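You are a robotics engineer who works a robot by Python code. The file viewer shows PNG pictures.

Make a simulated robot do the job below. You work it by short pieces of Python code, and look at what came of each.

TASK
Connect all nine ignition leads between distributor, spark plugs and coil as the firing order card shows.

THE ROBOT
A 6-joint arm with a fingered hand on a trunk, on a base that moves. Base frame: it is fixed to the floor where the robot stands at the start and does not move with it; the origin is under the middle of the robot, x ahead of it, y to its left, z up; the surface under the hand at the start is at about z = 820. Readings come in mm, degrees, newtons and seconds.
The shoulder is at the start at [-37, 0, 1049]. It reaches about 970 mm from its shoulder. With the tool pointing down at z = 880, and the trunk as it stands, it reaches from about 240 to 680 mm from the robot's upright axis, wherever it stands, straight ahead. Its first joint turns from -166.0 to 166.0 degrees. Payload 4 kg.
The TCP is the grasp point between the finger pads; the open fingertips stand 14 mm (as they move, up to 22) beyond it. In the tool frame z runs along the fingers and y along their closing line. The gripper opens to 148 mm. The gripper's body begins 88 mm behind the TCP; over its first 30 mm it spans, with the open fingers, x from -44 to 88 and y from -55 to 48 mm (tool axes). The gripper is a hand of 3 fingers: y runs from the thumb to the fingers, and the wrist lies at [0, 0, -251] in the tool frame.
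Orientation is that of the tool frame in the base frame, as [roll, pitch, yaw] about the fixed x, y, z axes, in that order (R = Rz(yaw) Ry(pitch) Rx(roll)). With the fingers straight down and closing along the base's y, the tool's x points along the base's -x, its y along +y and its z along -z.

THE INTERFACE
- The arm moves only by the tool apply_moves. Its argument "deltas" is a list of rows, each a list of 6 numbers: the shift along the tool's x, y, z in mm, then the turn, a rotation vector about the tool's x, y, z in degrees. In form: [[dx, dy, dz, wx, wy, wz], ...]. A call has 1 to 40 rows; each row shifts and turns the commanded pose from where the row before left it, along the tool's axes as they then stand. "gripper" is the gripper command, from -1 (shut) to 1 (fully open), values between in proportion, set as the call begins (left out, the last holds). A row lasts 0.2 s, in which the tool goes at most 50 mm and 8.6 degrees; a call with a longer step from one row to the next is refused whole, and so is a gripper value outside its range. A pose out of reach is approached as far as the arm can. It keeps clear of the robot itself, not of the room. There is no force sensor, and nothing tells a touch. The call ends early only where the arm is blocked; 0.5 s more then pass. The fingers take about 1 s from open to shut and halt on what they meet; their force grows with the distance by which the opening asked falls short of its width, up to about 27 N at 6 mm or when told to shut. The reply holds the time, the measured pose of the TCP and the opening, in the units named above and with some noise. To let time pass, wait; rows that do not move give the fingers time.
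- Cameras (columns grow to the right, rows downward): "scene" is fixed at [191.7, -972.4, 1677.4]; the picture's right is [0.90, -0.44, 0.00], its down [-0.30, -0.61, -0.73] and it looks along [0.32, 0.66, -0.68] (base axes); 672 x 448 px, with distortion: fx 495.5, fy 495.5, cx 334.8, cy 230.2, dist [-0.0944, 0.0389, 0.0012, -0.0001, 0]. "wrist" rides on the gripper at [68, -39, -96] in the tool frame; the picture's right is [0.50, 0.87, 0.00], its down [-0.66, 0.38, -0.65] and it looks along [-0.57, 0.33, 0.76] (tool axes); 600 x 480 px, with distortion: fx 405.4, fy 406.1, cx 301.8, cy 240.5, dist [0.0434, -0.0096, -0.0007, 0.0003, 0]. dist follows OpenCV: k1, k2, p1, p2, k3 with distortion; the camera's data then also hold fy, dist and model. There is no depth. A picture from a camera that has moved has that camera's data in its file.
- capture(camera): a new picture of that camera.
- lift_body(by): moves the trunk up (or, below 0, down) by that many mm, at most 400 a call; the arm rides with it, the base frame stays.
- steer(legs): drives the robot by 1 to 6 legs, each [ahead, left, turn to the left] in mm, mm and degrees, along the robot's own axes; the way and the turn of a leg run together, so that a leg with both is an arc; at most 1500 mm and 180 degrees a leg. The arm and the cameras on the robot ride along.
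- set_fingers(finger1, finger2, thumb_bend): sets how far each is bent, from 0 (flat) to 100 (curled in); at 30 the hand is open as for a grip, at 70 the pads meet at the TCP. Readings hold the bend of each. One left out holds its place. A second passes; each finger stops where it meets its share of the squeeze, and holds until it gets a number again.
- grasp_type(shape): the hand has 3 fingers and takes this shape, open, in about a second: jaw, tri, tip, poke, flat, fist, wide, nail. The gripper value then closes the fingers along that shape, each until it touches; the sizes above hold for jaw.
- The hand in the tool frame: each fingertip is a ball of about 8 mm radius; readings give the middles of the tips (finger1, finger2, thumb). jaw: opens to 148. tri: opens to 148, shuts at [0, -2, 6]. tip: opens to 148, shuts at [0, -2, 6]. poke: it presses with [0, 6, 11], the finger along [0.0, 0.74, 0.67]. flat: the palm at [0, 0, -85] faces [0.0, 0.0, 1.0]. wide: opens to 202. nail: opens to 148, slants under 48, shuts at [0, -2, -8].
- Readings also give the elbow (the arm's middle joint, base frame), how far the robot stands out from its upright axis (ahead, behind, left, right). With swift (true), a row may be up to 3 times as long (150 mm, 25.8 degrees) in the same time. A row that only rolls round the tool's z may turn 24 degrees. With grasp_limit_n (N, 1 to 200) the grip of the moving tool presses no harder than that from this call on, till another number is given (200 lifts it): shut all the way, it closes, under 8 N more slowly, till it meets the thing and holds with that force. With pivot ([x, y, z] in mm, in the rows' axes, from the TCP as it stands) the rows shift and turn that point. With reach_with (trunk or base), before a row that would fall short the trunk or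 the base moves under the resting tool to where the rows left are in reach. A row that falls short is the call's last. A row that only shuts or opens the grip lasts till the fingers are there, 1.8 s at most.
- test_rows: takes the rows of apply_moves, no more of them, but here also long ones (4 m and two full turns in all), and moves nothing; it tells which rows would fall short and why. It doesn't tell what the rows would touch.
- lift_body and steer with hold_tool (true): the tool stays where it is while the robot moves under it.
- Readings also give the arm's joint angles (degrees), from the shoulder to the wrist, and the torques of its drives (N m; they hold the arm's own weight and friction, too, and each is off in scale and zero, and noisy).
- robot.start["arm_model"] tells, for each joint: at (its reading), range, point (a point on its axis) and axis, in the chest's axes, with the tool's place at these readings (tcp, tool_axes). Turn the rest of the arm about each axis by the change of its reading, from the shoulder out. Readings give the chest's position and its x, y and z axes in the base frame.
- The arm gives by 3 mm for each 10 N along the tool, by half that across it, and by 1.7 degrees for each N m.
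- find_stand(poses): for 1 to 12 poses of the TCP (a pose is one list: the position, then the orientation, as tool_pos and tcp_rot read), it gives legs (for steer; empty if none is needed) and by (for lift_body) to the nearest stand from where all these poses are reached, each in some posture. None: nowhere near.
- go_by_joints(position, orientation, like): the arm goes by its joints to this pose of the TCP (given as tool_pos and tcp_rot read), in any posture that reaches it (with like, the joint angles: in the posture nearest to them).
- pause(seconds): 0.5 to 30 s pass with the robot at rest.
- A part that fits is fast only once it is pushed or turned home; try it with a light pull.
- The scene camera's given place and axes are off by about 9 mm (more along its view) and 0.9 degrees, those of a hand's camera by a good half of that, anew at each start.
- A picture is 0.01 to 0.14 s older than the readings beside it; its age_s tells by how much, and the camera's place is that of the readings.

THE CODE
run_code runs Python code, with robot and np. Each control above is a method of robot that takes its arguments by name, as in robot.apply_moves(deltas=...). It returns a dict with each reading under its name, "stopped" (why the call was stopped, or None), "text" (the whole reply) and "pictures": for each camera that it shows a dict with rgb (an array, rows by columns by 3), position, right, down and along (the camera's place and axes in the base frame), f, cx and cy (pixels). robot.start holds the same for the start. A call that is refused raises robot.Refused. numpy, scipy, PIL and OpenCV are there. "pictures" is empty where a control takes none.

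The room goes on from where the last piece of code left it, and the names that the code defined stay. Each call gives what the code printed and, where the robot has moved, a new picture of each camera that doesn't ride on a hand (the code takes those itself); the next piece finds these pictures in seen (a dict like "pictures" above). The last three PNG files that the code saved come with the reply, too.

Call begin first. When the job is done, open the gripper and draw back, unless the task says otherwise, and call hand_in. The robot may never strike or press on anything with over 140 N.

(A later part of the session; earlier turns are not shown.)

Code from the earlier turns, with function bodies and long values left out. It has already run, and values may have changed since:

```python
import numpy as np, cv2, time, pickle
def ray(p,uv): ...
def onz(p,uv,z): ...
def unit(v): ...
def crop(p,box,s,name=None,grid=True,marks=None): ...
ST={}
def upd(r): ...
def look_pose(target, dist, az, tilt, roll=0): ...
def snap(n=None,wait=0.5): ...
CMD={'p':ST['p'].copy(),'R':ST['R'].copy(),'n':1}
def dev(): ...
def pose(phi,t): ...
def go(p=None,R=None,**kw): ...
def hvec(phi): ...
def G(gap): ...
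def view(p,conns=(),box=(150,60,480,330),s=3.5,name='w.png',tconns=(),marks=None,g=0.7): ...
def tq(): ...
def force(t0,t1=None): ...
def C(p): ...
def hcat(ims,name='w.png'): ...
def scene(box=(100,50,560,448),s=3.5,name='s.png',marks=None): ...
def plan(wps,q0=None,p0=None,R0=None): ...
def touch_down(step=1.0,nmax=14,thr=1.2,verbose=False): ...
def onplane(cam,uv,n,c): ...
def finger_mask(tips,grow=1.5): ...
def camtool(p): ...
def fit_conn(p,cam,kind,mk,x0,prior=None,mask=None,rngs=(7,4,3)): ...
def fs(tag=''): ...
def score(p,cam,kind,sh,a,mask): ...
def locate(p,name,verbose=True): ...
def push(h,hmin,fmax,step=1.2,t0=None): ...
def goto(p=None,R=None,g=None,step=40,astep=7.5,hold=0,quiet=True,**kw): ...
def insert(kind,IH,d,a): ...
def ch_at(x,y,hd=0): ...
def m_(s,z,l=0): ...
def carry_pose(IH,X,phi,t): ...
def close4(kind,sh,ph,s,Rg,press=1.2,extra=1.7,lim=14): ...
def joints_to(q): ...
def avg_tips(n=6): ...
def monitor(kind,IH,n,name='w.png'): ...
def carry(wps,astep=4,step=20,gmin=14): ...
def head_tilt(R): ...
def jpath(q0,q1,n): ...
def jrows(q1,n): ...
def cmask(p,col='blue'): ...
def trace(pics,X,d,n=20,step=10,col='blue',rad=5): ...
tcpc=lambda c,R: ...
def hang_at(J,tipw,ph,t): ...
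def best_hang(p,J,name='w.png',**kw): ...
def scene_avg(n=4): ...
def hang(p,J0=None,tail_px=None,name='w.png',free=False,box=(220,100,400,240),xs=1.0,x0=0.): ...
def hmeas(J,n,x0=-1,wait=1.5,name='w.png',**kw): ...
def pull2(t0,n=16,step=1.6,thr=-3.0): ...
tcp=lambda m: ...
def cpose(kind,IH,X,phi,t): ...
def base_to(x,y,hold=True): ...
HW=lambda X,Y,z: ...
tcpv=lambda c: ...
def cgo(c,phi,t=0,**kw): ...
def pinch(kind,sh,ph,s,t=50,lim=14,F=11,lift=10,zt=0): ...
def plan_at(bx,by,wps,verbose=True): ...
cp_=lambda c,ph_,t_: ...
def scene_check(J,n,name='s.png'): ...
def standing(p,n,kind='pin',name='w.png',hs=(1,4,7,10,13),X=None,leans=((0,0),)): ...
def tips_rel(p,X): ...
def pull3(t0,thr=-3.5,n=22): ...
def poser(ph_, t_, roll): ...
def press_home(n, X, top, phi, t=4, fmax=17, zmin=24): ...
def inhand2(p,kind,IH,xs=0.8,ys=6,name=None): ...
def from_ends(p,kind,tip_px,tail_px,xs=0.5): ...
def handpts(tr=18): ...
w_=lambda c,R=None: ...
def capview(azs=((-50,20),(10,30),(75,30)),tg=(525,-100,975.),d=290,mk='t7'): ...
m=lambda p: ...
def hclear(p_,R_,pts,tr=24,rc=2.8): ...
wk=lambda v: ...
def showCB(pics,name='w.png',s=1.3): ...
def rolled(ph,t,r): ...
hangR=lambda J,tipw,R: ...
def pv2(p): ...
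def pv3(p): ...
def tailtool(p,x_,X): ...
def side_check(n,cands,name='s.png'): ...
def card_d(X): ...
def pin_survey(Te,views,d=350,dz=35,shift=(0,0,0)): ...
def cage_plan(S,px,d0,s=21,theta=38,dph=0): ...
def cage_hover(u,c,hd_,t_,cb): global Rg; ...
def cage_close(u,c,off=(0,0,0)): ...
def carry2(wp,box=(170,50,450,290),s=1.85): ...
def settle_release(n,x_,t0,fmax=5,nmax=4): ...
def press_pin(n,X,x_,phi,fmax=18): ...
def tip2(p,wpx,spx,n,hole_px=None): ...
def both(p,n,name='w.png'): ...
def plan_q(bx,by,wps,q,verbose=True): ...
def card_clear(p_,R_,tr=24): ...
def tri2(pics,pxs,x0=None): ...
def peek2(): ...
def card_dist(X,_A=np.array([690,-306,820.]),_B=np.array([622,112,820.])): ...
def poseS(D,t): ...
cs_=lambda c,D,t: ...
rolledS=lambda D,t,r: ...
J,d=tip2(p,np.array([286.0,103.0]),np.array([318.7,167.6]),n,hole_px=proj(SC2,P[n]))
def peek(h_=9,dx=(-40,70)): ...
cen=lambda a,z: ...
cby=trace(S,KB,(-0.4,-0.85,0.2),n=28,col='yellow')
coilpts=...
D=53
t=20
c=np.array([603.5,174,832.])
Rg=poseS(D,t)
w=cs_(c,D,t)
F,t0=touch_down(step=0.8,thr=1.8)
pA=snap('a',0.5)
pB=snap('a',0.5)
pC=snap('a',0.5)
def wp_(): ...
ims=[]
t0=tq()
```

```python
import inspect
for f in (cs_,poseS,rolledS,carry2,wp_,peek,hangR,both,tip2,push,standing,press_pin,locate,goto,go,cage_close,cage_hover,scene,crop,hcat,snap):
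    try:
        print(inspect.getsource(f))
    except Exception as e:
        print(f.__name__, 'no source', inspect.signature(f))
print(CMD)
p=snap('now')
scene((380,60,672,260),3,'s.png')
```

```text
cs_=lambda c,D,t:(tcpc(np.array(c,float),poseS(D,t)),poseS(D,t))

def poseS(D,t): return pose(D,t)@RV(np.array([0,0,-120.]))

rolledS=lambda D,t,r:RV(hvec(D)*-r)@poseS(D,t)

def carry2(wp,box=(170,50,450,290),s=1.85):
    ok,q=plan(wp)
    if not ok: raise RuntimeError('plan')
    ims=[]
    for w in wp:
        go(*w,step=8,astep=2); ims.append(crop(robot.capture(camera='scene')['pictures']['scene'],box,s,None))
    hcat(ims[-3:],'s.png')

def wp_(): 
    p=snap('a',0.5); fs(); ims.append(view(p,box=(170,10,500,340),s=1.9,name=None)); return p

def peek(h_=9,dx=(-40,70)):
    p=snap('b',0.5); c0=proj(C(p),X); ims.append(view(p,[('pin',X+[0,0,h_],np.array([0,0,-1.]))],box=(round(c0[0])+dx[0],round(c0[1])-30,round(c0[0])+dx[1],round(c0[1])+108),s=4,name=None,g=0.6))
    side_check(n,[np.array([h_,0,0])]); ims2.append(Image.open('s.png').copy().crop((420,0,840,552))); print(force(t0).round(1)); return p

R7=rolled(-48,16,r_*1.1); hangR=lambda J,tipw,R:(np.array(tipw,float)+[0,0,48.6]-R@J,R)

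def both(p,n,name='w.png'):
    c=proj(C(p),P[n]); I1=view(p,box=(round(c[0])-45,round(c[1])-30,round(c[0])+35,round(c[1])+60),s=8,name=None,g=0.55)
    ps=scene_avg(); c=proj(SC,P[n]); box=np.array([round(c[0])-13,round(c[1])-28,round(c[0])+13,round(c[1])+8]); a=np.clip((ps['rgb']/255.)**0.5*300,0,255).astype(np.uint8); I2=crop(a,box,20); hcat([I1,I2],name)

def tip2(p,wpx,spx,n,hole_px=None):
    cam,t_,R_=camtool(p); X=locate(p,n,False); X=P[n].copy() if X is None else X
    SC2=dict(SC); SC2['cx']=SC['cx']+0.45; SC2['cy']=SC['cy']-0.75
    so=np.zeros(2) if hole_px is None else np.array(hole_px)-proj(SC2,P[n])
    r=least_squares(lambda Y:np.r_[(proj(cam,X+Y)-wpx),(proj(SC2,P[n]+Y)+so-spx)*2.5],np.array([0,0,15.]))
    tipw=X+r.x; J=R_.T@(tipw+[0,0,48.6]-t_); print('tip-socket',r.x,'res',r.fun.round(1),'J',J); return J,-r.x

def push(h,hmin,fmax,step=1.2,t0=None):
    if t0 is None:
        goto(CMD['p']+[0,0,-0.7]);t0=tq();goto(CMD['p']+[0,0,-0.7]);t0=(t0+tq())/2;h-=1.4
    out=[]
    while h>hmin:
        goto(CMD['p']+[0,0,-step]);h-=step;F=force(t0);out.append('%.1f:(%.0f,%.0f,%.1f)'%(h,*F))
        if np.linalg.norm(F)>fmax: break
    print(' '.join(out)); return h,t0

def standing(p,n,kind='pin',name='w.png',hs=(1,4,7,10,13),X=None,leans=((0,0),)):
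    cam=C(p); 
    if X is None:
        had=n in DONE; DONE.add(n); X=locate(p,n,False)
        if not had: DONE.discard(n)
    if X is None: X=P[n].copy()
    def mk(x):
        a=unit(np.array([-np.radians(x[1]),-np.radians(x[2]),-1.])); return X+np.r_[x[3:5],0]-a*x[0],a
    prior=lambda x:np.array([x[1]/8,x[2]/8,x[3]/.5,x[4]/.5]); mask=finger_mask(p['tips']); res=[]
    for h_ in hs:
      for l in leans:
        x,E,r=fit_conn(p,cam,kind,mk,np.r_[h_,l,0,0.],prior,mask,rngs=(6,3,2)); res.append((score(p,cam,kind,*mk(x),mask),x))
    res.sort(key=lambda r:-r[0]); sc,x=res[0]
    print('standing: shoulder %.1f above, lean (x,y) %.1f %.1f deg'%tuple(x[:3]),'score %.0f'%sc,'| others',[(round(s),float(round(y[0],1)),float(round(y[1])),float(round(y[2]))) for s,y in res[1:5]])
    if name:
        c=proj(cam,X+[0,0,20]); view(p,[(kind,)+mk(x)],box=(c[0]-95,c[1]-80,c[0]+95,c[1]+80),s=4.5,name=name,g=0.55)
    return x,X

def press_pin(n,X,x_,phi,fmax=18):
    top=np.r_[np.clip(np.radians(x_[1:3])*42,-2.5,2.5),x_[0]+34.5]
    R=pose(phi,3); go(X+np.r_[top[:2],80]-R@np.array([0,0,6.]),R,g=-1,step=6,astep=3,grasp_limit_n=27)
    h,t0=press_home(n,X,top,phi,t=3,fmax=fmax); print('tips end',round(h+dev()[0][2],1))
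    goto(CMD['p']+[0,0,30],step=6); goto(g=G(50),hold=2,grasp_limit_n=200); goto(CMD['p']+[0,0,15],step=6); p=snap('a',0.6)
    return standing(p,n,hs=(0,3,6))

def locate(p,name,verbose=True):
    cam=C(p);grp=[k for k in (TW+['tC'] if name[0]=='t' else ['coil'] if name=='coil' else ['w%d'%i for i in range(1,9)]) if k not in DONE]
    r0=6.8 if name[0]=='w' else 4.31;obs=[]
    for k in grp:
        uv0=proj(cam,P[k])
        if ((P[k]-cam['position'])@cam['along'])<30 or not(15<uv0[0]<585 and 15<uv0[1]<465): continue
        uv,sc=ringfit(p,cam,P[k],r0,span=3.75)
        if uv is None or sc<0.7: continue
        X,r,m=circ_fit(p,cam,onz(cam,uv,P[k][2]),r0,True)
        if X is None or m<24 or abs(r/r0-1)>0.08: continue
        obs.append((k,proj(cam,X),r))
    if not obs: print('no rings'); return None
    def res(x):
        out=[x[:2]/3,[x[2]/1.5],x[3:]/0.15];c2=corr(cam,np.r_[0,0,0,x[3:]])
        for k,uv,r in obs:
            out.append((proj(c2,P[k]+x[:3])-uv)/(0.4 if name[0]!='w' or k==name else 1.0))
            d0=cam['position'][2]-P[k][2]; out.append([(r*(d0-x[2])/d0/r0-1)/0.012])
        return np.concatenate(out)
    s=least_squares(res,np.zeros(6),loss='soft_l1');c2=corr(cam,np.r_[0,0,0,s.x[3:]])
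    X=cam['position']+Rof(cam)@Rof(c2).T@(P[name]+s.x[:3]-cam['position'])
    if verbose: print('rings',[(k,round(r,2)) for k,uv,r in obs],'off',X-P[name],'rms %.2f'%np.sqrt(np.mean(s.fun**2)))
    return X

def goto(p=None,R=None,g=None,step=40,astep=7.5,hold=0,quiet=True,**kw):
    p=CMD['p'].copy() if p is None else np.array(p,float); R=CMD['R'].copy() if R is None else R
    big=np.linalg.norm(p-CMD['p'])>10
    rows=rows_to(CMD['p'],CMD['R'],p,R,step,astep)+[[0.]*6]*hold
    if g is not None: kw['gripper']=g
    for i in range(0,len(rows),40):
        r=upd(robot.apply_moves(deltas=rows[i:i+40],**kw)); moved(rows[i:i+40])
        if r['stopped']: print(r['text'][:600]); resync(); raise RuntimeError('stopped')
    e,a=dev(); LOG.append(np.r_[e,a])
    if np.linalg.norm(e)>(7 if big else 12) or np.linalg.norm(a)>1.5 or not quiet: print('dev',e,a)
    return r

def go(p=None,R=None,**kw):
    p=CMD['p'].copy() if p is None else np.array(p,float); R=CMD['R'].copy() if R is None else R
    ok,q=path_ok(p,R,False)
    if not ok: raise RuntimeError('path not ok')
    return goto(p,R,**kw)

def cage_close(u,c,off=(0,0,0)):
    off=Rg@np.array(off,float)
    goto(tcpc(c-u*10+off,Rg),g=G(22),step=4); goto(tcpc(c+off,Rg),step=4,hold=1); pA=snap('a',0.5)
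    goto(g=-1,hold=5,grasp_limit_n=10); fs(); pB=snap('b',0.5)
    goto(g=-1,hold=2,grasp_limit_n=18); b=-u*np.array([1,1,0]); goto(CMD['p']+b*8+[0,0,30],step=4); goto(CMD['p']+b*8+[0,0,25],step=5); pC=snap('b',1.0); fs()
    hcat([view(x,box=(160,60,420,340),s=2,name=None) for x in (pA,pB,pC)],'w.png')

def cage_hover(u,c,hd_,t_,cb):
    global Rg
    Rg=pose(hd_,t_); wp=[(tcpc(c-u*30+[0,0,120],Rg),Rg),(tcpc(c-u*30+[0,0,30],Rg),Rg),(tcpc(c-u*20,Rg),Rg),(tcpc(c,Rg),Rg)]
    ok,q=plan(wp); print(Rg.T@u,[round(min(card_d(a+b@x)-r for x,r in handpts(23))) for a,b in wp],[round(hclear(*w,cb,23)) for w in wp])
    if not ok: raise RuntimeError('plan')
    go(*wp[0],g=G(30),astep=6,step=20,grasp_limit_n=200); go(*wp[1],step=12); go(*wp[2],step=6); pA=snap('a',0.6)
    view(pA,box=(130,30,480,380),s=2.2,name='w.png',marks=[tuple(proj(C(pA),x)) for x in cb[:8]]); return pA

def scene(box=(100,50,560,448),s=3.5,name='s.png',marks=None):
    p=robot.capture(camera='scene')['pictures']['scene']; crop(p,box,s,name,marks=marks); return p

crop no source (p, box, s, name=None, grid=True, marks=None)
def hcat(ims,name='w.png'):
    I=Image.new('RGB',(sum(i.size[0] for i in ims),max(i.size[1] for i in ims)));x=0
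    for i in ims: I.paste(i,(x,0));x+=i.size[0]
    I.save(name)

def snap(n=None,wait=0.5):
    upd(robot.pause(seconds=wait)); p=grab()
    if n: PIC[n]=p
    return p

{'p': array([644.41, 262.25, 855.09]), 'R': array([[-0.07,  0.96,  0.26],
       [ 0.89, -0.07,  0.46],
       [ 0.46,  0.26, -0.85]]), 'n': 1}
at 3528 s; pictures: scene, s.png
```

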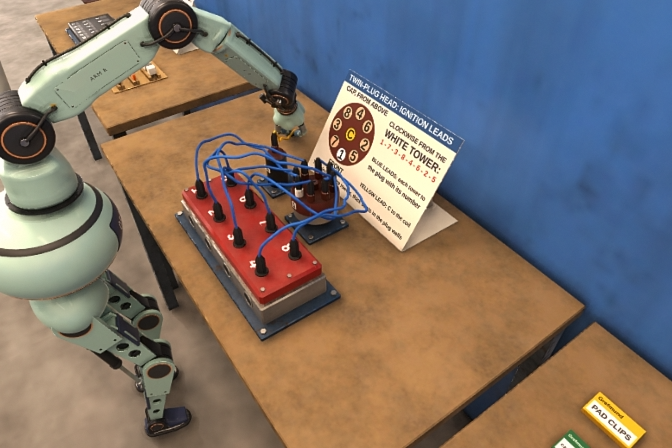

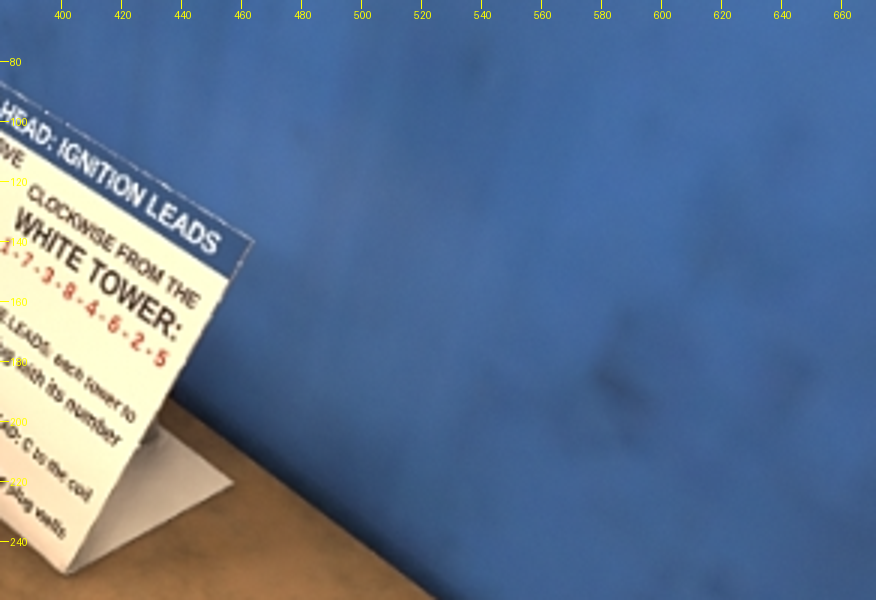

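```python
view(p,box=(130,10,530,370),s=2.4,name='w.png')
scene((230,90,350,200),8,'s.png')
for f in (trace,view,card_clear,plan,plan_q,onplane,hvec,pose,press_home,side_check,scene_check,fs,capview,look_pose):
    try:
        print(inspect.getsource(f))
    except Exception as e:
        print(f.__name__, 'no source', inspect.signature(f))
```

```text
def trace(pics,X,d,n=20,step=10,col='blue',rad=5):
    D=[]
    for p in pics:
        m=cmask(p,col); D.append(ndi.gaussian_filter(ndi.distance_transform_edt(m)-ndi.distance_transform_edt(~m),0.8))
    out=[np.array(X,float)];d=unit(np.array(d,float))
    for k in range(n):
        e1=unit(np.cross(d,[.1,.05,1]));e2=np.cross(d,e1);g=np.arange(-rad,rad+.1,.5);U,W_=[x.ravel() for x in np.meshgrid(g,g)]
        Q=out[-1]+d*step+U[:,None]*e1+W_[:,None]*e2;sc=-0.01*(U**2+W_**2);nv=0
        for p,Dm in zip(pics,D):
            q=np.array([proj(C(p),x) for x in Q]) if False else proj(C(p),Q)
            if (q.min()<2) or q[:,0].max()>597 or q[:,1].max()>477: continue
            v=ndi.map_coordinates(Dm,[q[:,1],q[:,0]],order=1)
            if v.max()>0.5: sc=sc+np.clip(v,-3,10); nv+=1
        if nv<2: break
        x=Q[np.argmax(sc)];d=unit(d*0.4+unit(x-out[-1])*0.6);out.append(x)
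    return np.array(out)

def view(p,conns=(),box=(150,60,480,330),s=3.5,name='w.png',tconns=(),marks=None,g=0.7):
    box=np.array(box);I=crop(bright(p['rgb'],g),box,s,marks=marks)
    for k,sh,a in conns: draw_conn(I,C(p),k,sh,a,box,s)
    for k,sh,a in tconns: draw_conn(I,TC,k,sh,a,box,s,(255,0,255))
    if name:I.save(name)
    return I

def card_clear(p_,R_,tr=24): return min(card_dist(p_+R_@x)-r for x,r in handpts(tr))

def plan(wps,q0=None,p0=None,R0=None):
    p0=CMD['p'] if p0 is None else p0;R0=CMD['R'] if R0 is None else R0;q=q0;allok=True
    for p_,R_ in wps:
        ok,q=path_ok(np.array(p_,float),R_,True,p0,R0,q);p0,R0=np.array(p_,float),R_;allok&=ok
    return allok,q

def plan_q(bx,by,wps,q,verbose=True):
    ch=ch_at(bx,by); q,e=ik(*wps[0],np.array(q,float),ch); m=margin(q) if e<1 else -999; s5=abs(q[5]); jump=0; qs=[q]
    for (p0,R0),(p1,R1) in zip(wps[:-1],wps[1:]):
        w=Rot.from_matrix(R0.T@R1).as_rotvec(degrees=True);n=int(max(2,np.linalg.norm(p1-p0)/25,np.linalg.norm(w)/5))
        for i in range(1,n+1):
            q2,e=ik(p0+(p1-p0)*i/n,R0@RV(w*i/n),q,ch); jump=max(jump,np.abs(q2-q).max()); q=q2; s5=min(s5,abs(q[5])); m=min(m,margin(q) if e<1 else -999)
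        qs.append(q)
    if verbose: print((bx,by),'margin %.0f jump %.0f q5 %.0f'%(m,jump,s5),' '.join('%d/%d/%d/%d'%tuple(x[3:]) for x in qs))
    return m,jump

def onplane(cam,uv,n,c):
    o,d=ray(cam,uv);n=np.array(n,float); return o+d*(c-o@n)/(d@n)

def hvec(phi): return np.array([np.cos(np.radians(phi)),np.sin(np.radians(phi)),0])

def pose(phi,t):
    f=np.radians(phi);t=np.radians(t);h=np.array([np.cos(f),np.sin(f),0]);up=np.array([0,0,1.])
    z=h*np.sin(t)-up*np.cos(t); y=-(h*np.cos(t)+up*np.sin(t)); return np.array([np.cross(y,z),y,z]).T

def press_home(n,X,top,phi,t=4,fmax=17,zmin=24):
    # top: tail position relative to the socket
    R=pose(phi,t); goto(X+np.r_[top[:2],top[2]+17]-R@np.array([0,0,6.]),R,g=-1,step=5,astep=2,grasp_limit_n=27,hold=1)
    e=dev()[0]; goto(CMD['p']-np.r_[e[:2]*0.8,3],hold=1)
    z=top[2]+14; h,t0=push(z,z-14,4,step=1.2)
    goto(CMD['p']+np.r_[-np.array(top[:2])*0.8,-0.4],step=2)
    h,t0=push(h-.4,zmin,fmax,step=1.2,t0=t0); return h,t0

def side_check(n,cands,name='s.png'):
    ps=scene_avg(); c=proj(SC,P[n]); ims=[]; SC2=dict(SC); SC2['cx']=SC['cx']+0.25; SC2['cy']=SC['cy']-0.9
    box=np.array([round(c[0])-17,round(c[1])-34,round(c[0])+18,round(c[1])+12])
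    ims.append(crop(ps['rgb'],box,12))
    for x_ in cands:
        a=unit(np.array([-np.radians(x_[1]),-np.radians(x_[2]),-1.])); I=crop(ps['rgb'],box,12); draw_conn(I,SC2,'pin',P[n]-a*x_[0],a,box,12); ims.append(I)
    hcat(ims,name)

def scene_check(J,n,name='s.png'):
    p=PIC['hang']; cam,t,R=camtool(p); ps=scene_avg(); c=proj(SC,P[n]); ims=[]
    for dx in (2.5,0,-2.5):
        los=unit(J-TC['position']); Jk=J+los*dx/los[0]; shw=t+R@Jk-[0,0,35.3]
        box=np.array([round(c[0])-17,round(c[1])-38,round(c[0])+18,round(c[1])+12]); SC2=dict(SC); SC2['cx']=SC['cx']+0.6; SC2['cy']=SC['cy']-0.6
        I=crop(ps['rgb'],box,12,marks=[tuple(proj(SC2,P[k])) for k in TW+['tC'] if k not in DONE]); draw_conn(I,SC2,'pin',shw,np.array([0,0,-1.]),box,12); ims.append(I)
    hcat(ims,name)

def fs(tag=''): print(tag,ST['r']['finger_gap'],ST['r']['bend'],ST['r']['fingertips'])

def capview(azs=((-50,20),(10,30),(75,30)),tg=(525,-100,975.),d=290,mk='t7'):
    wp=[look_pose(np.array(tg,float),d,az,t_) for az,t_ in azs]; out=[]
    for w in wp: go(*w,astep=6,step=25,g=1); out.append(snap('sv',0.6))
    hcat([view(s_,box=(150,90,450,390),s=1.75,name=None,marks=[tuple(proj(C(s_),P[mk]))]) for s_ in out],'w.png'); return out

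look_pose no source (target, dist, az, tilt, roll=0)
at 3528 s; pictures: w.png, s.png
```

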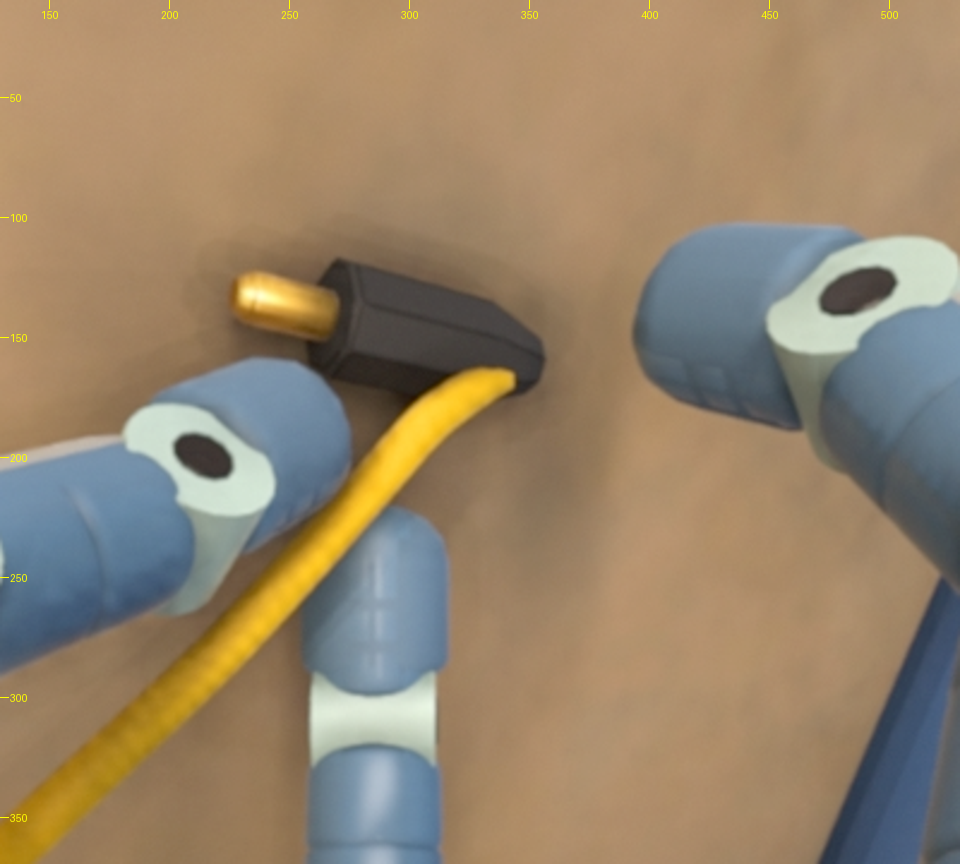

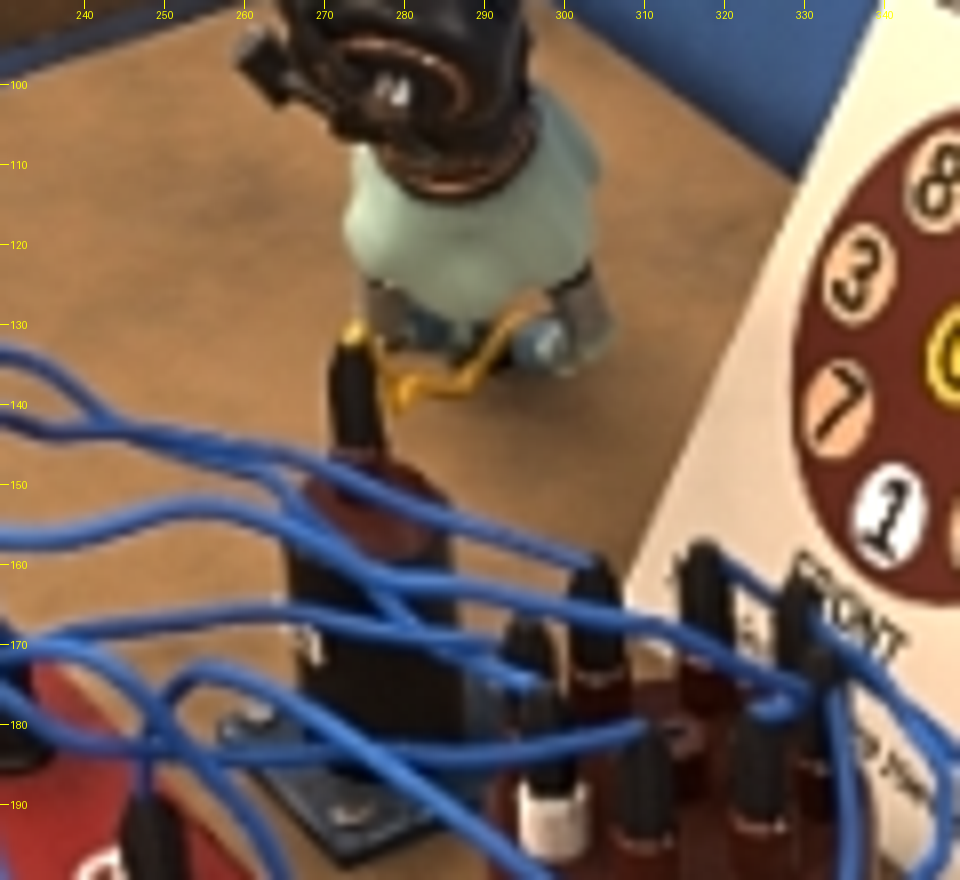

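```python
cam=C(p)
for uv in [(345,170),(352,160),(270,142),(228,131)]:
    print(uv,onz(cam,uv,827))
o,d=ray(cam,(308,183)); 
for z in (830,835,840,845,850): print(z,onz(cam,(308,183),z),onz(cam,(280,218),z))
fs(); print(ST['r']['tool_pos'], ST['r'].keys())
```

```text
(345, 170) [677.56 284.02 827.  ]
(352, 160) [678.75 288.59 827.  ]
(270, 142) [643.41 282.34 827.  ]
(228, 131) [628.17 280.16 827.  ]
830 [662.23 274.23 830.  ] [656.84 258.58 830.  ]
835 [659.11 274.49 835.  ] [653.93 259.44 835.  ]
840 [655.99 274.74 840.  ] [651.02 260.3  840.  ]
845 [652.87 274.99 845.  ] [648.12 261.16 845.  ]
850 [649.76 275.24 850.  ] [645.21 262.02 850.  ]
 36.5 [50.0, 68.0, 68.0] [[38.9, 21.4, 6.0], [-10.8, 5.3, 5.9], [-0.5, -12.1, 6.3]]
[644.5, 261.4, 856.3] dict_keys(['stopped', 'text', 'time', 'tool_pos', 'tcp_rot', 'finger_gap', 'shape', 'bend', 'fingertips', 'joint angles', 'joint torques', 'elbow', 'trunk travel left (down, up)', 'robot x, y, heading', 'stands out', 'chest position', 'chest axes', 'pictures'])
at 3528 s; pictures: none, as the robot has not moved
```

```python
ims=[]
go(*cs_((654,272,849),56,31),step=3,astep=1.5); p1=wp_()
go(*cs_((661,277,848),53,30),step=3,astep=1.5); p2=wp_()
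hcat(ims,'w.png')
```

```text
36.5 [50.0, 68.0, 68.0] [[38.9, 21.4, 6.0], [-10.8, 5.3, 5.9], [-0.5, -12.1, 6.3]]
 36.2 [50.0, 68.0, 68.0] [[38.9, 21.4, 6.0], [-10.8, 5.3, 5.9], [-0.5, -12.1, 6.3]]
at 3531 s; pictures: scene, w.png
```

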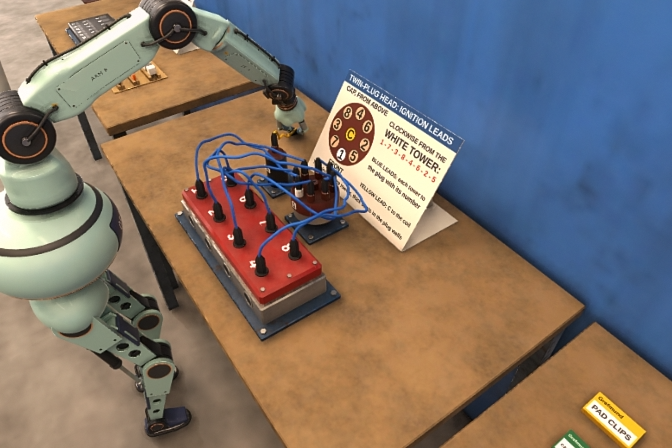

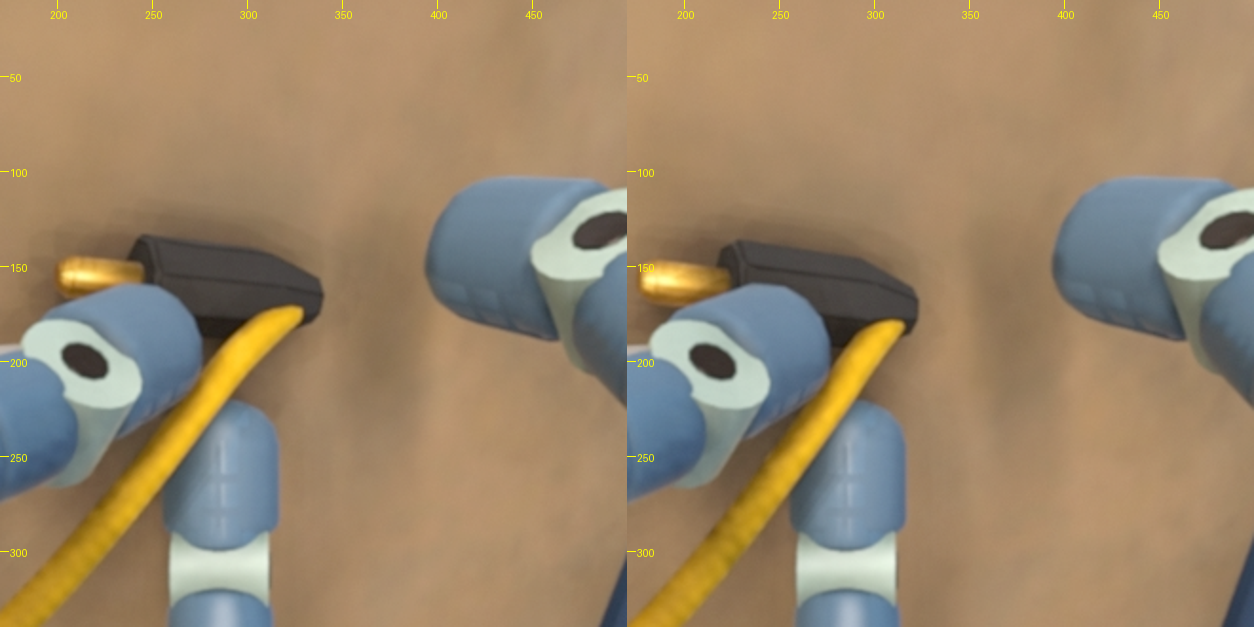

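```python
for q,uvs in ((p1,[(327,175),(338,166),(247,154),(201,154)]),(p2,[(313,182),(322,170),(223,157),(178,157)])):
    cam=C(q)
    for uv in uvs: print(uv,[onz(cam,uv,z).round(1) for z in (827,832)])
view(p2,box=(160,110,380,290),s=4.5,name='w.png')
```

```text
(327, 175) [array([677.7, 285.2, 827. ]), array([674.4, 285.5, 832. ])]
(338, 166) [array([681. , 289.6, 827. ]), array([677.5, 289.8, 832. ])]
(247, 154) [array([644.6, 283.8, 827. ]), array([642.6, 284.2, 832. ])]
(201, 154) [array([629.9, 279.4, 827. ]), array([628.4, 280. , 832. ])]
(313, 182) [array([679.6, 285.5, 827. ]), array([676.6, 286.2, 832. ])]
(322, 170) [array([681.8, 290.6, 827. ]), array([678.7, 291.1, 832. ])]
(223, 157) [array([644.2, 286.5, 827. ]), array([642.6, 287.1, 832. ])]
(178, 157) [array([630.5, 283.1, 827. ]), array([629.4, 283.9, 832. ])]
at 3531 s; pictures: w.png
```

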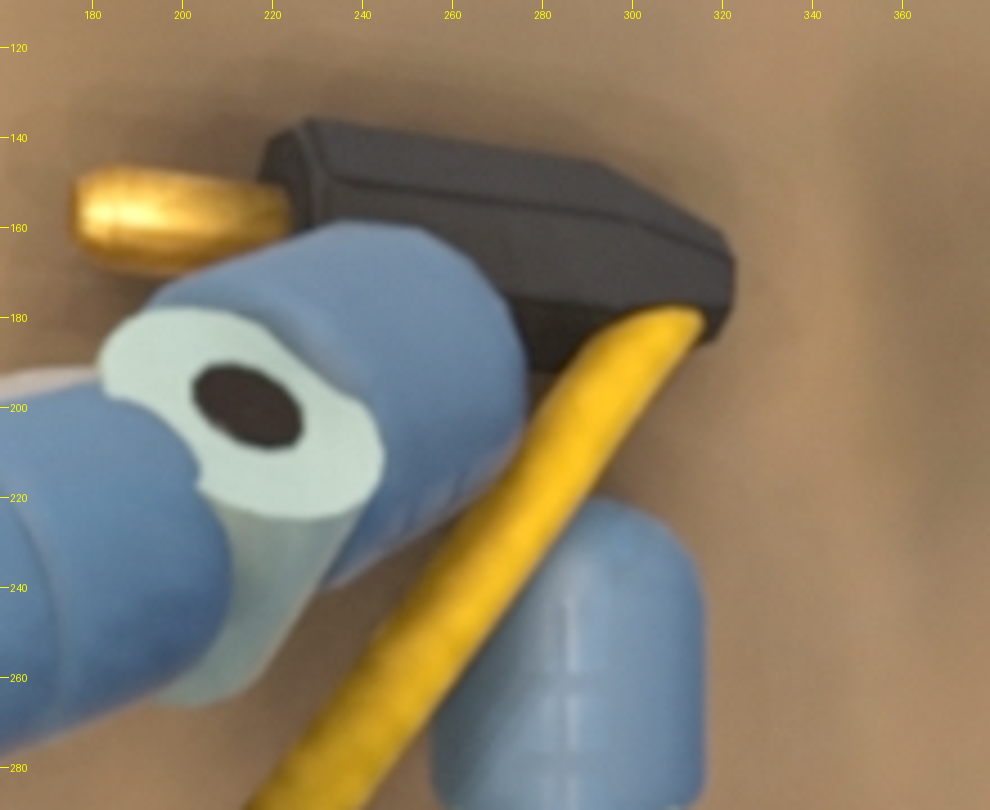

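```python
print('last J',J, np.linalg.norm(J-[0,0,6]))
R=CMD['R']; print([ (CMD['p']+R@np.array(t)).round(1) for t in ST['r']['fingertips']])
ims=[]
go(*cs_((668,277,846.5),50,30),step=2.5,astep=1.5); p1=wp_()
cam=C(p1)
R=CMD['R']; print([ (np.array(ST['r']['tool_pos'])+R@np.array(t)).round(1) for t in ST['r']['fingertips']])
view(p1,box=(160,110,380,290),s=4.5,name='w.png')
```

```text
last J [10.83  5.86 21.53] 19.81773632876809
[array([683.4, 308.3, 870.2]), array([665.5, 266.3, 844.7]), array([649.5, 278.8, 844.5])]
 36.2 [50.0, 68.0, 68.0] [[38.9, 21.4, 6.0], [-10.8, 5.3, 5.9], [-0.1, -11.6, 5.9]]
[array([694.2, 307.8, 869.1]), array([674.1, 266.9, 843.6]), array([659.3, 280.3, 844. ])]
at 3533 s; pictures: scene, w.png
```

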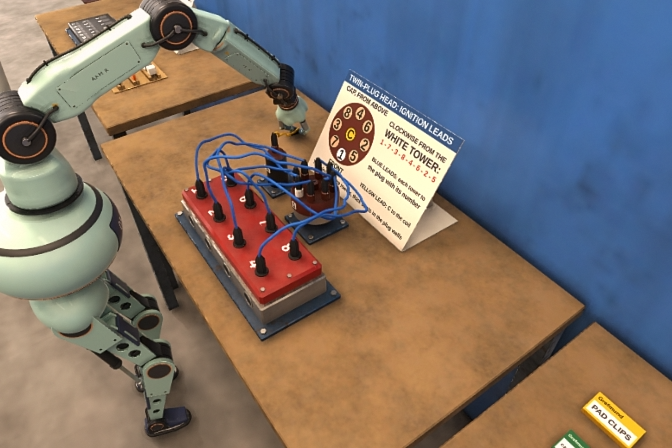

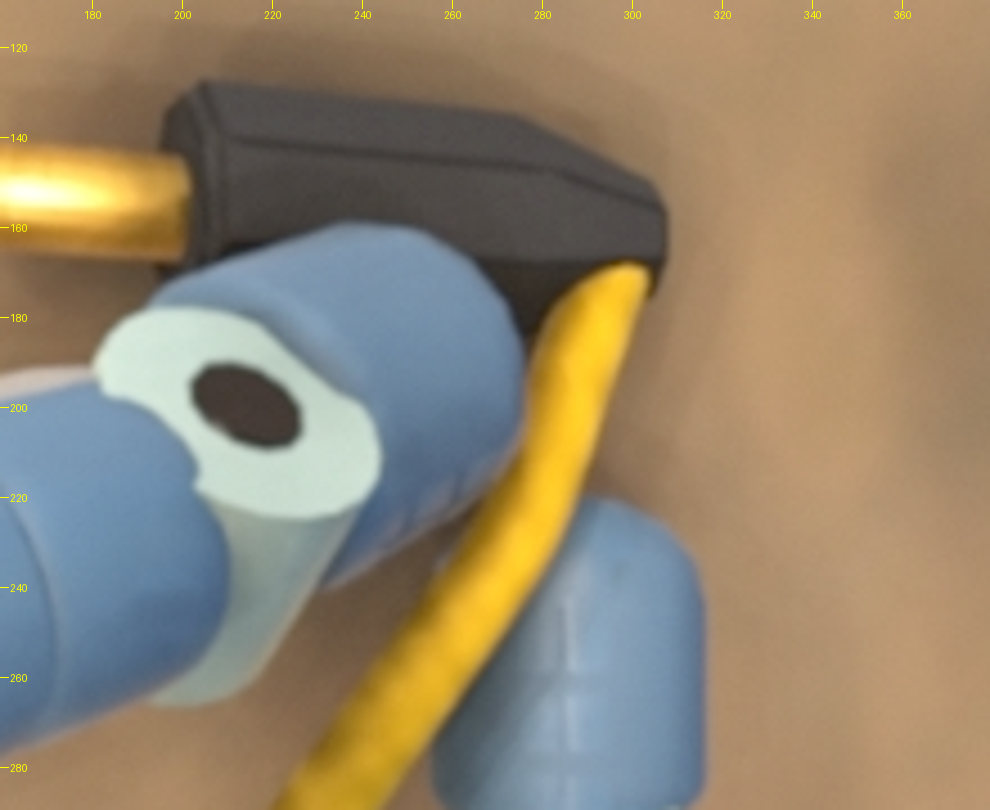

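```python
cam=C(p1); cam_,t_,R_=camtool(p1)
mask=finger_mask(p1['tips'])
best=[]
for z0 in (827,832,837):
    sh0=onz(cam,(200,155),z0-2); tl=onz(cam,(306,166),z0); a0=unit(sh0-tl)
    e1=unit(np.cross(a0,[0,0,1.]));e2=np.cross(a0,e1)
    mk=lambda x:(sh0+x[:3],unit(a0+e1*x[3]/57+e2*x[4]/57))
    x,E,r=fit_conn(p1,cam,'pin',mk,np.zeros(5),lambda x:x/np.array([10,10,10,20,20.]),mask,rngs=(6,3,2))
    sh,a=mk(x); tail=sh-a*35.3; best.append((score(p1,cam,'pin',sh,a,mask),sh,a)); print(z0,round(best[-1][0]),sh,a,'tail',tail,'tool',R_.T@(tail-t_),np.linalg.norm(R_.T@(tail-t_)-[0,0,6]))
best.sort(key=lambda b:-b[0])
view(p1,[('pin',best[0][1],best[0][2])],box=(130,100,380,290),s=4,name='w.png')
```

```text
827 123 [645.21 286.19 827.  ] [-0.99 -0.12 -0.05] tail [680.19 290.59 828.79] tool [ 5.97  3.1  29.51] 24.455581221687737
832 121 [644.78 286.56 829.48] [-0.99 -0.11  0.01] tail [679.86 290.46 828.96] tool [ 5.9   2.87 29.21] 24.12232337612669
837 112 [644.19 287.05 833.1 ] [-0.99 -0.1   0.  ] tail [679.3  290.7  833.04] tool [ 7.82  3.29 25.59] 21.34685991768028
at 3533 s; pictures: w.png
```

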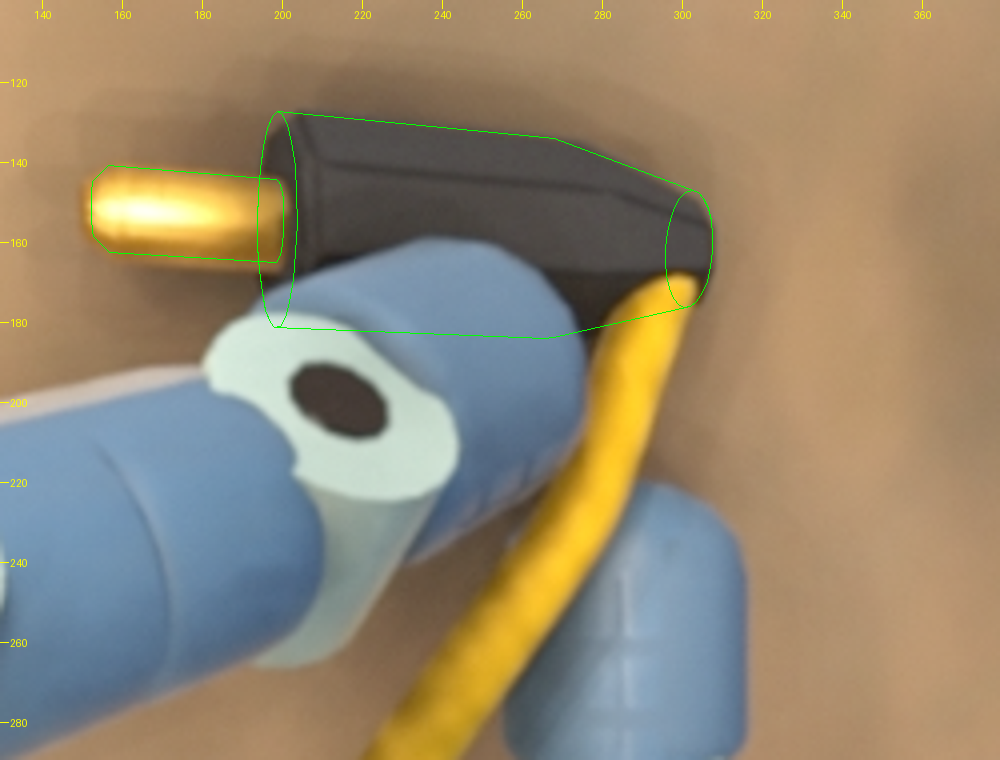

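```python
def fitlying(p1,shpx,tlpx,zs=(827,832,837),show=True):
    cam=C(p1); cam_,t_,R_=camtool(p1); mask=finger_mask(p1['tips']); best=[]
    for z0 in zs:
        sh0=onz(cam,shpx,z0-2); tl=onz(cam,tlpx,z0); a0=unit(sh0-tl)
        e1=unit(np.cross(a0,[0,0,1.]));e2=np.cross(a0,e1)
        mk=lambda x:(sh0+x[:3],unit(a0+e1*x[3]/57+e2*x[4]/57))
        x,E,r=fit_conn(p1,cam,'pin',mk,np.zeros(5),lambda x:x/np.array([10,10,10,20,20.]),mask,rngs=(6,3,2))
        sh,a=mk(x); tail=sh-a*35.3; best.append((score(p1,cam,'pin',sh,a,mask),sh,a)); print(z0,round(best[-1][0]),sh,a,'tail',tail,'tool',R_.T@(tail-t_),np.linalg.norm(R_.T@(tail-t_)-[0,0,6]).round(1))
    best.sort(key=lambda b:-b[0])
    if show: view(p1,[('pin',best[0][1],best[0][2])],box=(130,100,380,290),s=4,name='w.png')
ims=[]
go(*cs_((673,278.5,846),50,30),step=2,astep=1.5); p1=wp_()
view(p1,box=(130,100,380,290),s=4,name='w.png')
```

```text
36.4 [50.0, 68.0, 67.0] [[38.9, 21.4, 6.0], [-9.6, 6.3, 5.5], [0.2, -12.0, 5.2]]
at 3534 s; pictures: scene, w.png
```

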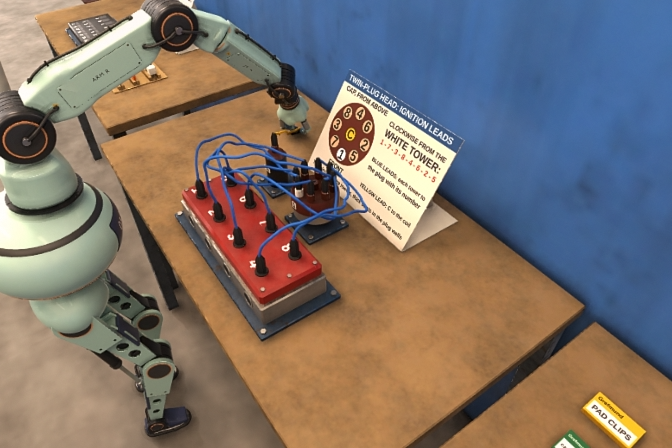

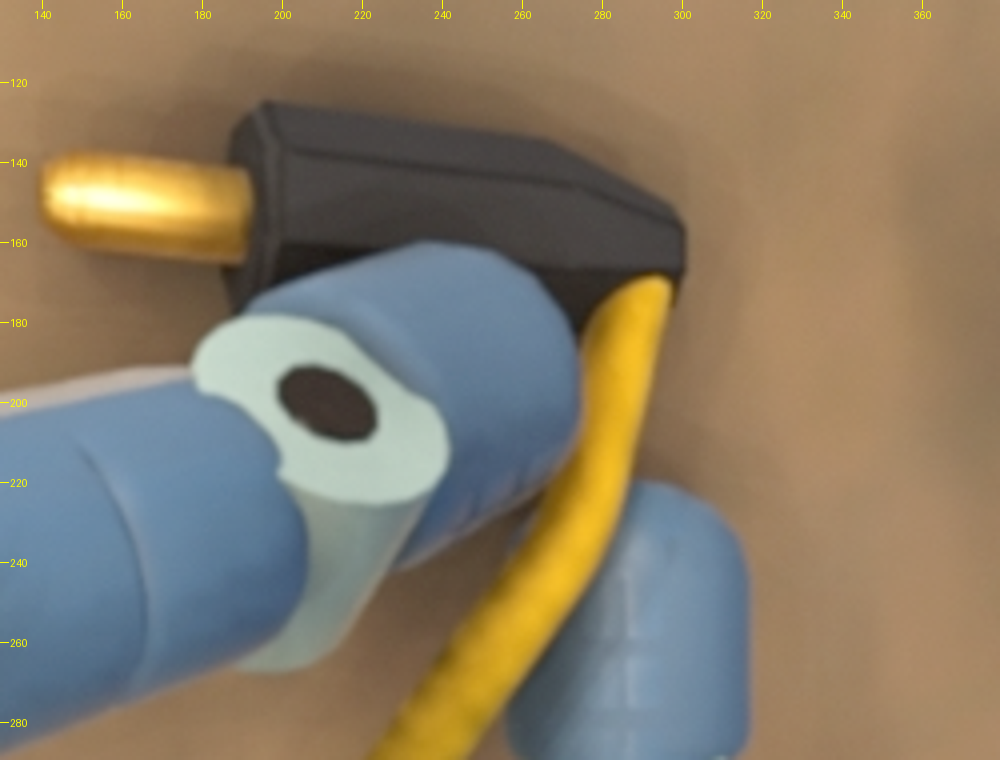

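```python
fitlying(p1,(190,153),(298,163))
scene((250,100,330,170),12,'s.png')
print(dev())
```

```text
827 134 [646.15 287.69 828.15] [-0.99 -0.1  -0.03] tail [681.27 291.09 829.08] tool [ 5.64  0.43 27.17] 21.9
832 135 [645.75 287.98 830.1 ] [-1.   -0.09  0.02] tail [680.91 291.   829.42] tool [ 5.66  0.19 26.72] 21.5
837 136 [645.51 288.19 831.53] [-1.   -0.08  0.05] tail [680.66 290.94 829.72] tool [ 5.71  0.04 26.36] 21.2
(array([ 0.83,  0.6 , -1.6 ]), array([0.07, 0.27, 0.04]))
at 3535 s; pictures: w.png, s.png
```

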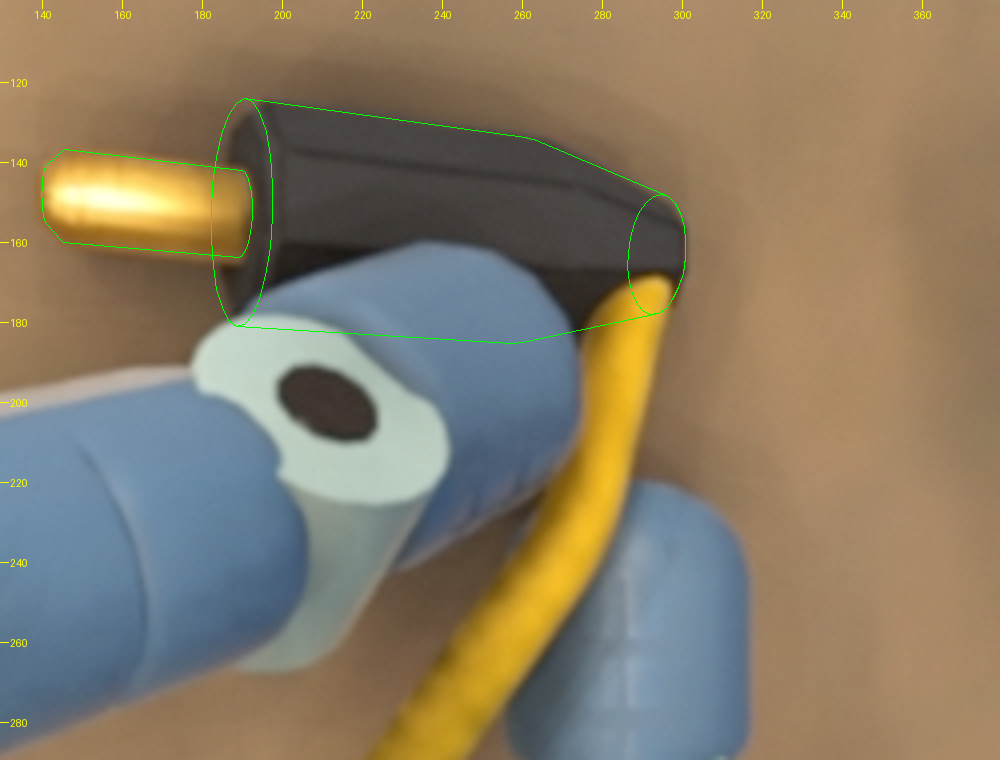

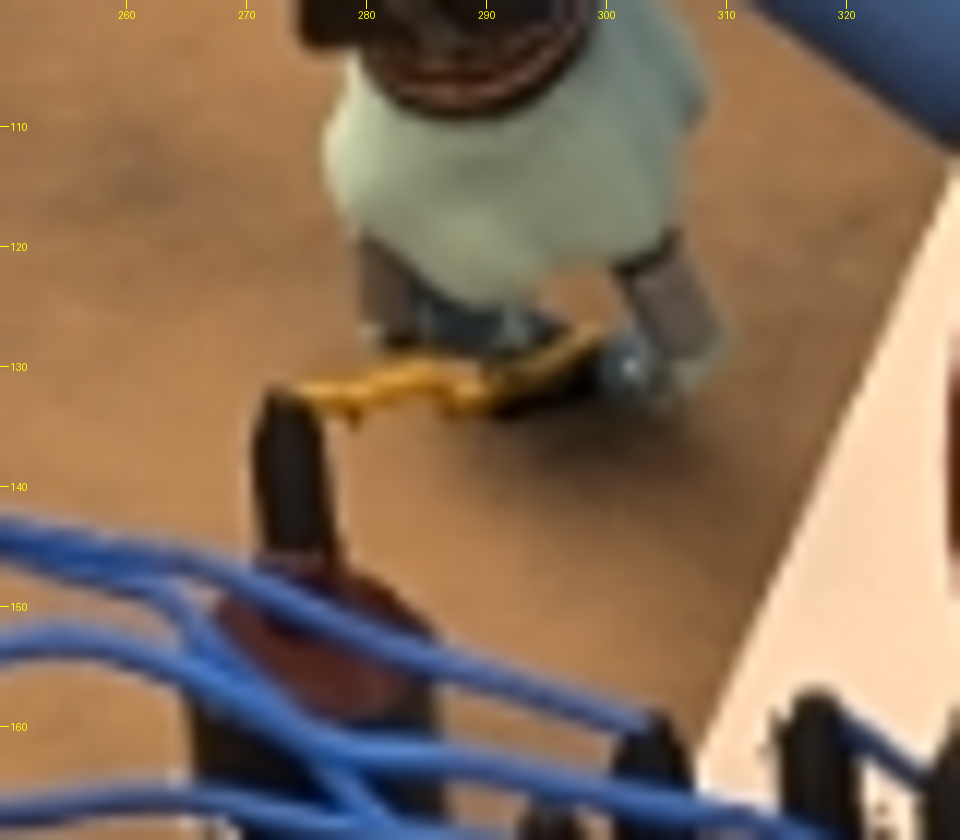

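```python
ims=[]
upd(robot.set_fingers(finger1=65)); wp_()
goto(g=-1,hold=4,grasp_limit_n=10); wp_()
goto(g=-1,hold=2,grasp_limit_n=18)
go(*cs_((666,271,856),52,28),step=3,astep=1.5); wp_()
hcat(ims,'w.png')
```

```text
6.4 [65.0, 68.0, 70.0] [[15.3, 9.1, 5.4], [-9.6, 6.3, 5.5], [-0.1, -6.1, 5.7]]
 0.1 [70.0, 70.0, 70.0] [[7.1, 5.1, 5.8], [-5.9, 4.4, 6.9], [0.2, -4.8, 6.0]]
 0.1 [70.0, 70.0, 70.0] [[5.7, 3.5, 4.9], [-5.0, 5.2, 7.2], [-0.3, -4.3, 5.9]]
at 3542 s; pictures: scene, w.png
```

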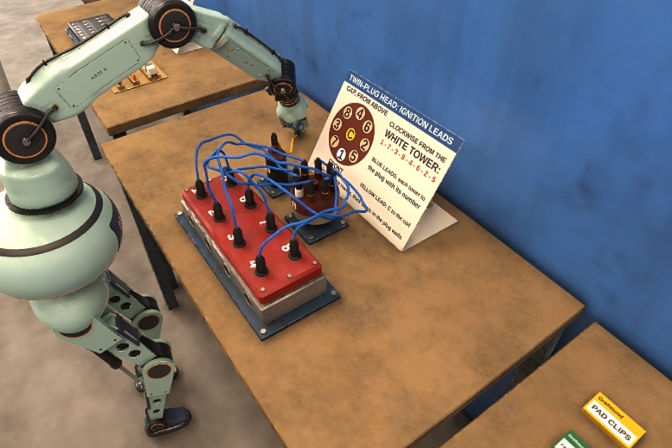

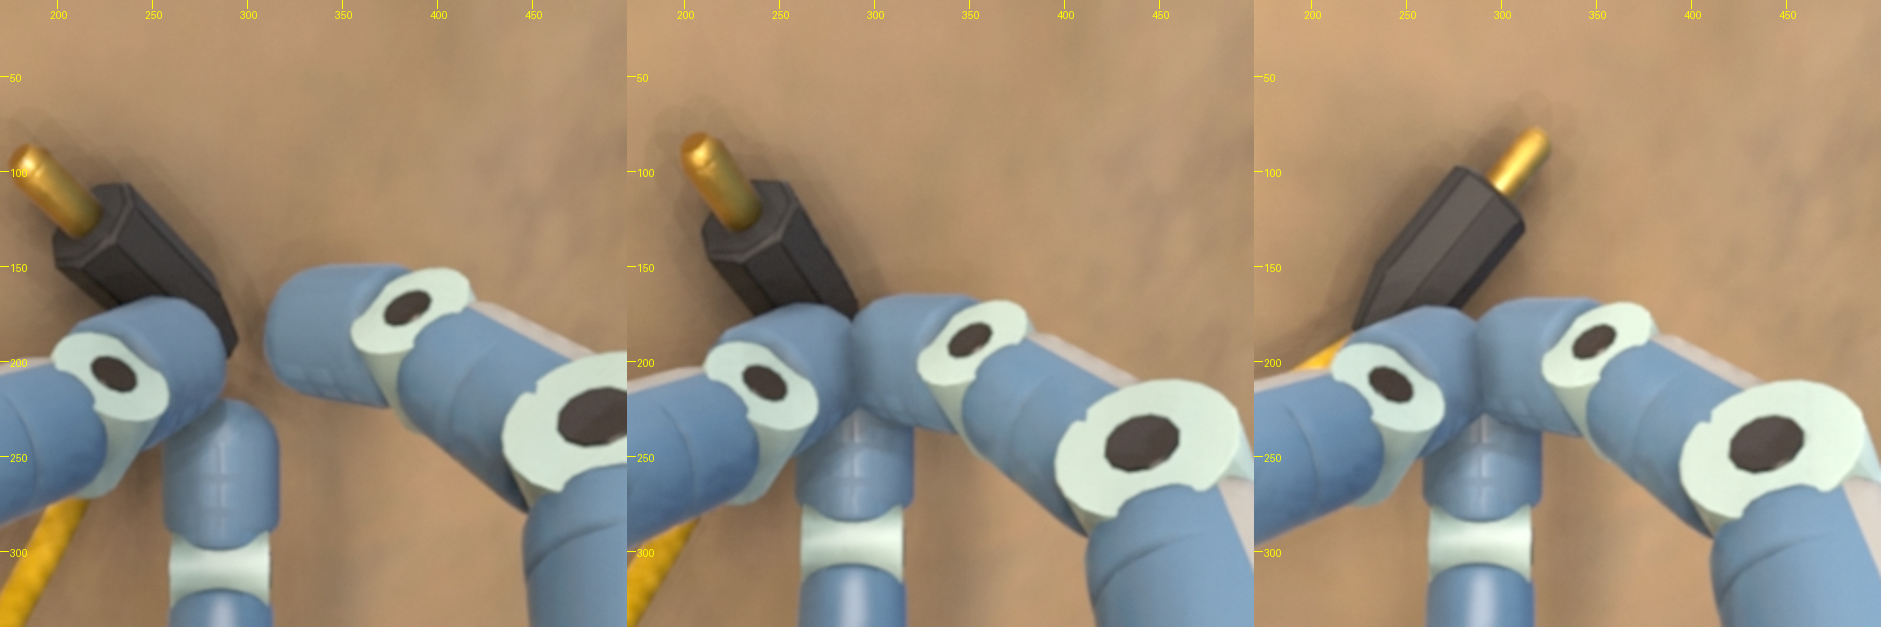

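```python
go(CMD['p']+[0,0,40],step=6)
go(g=G(40),hold=2,grasp_limit_n=200); pa=snap('a',0.6)
go(*cs_((640,250,960),52,15),step=12,astep=4,g=1); pb=snap('b',0.6)
hcat([view(x,box=(0,0,600,480),s=1.5,name=None) for x in (pa,pb)],'w.png')
scene((250,100,330,170),12,'s.png')
```

```text
at 3549 s; pictures: scene, w.png, s.png
```

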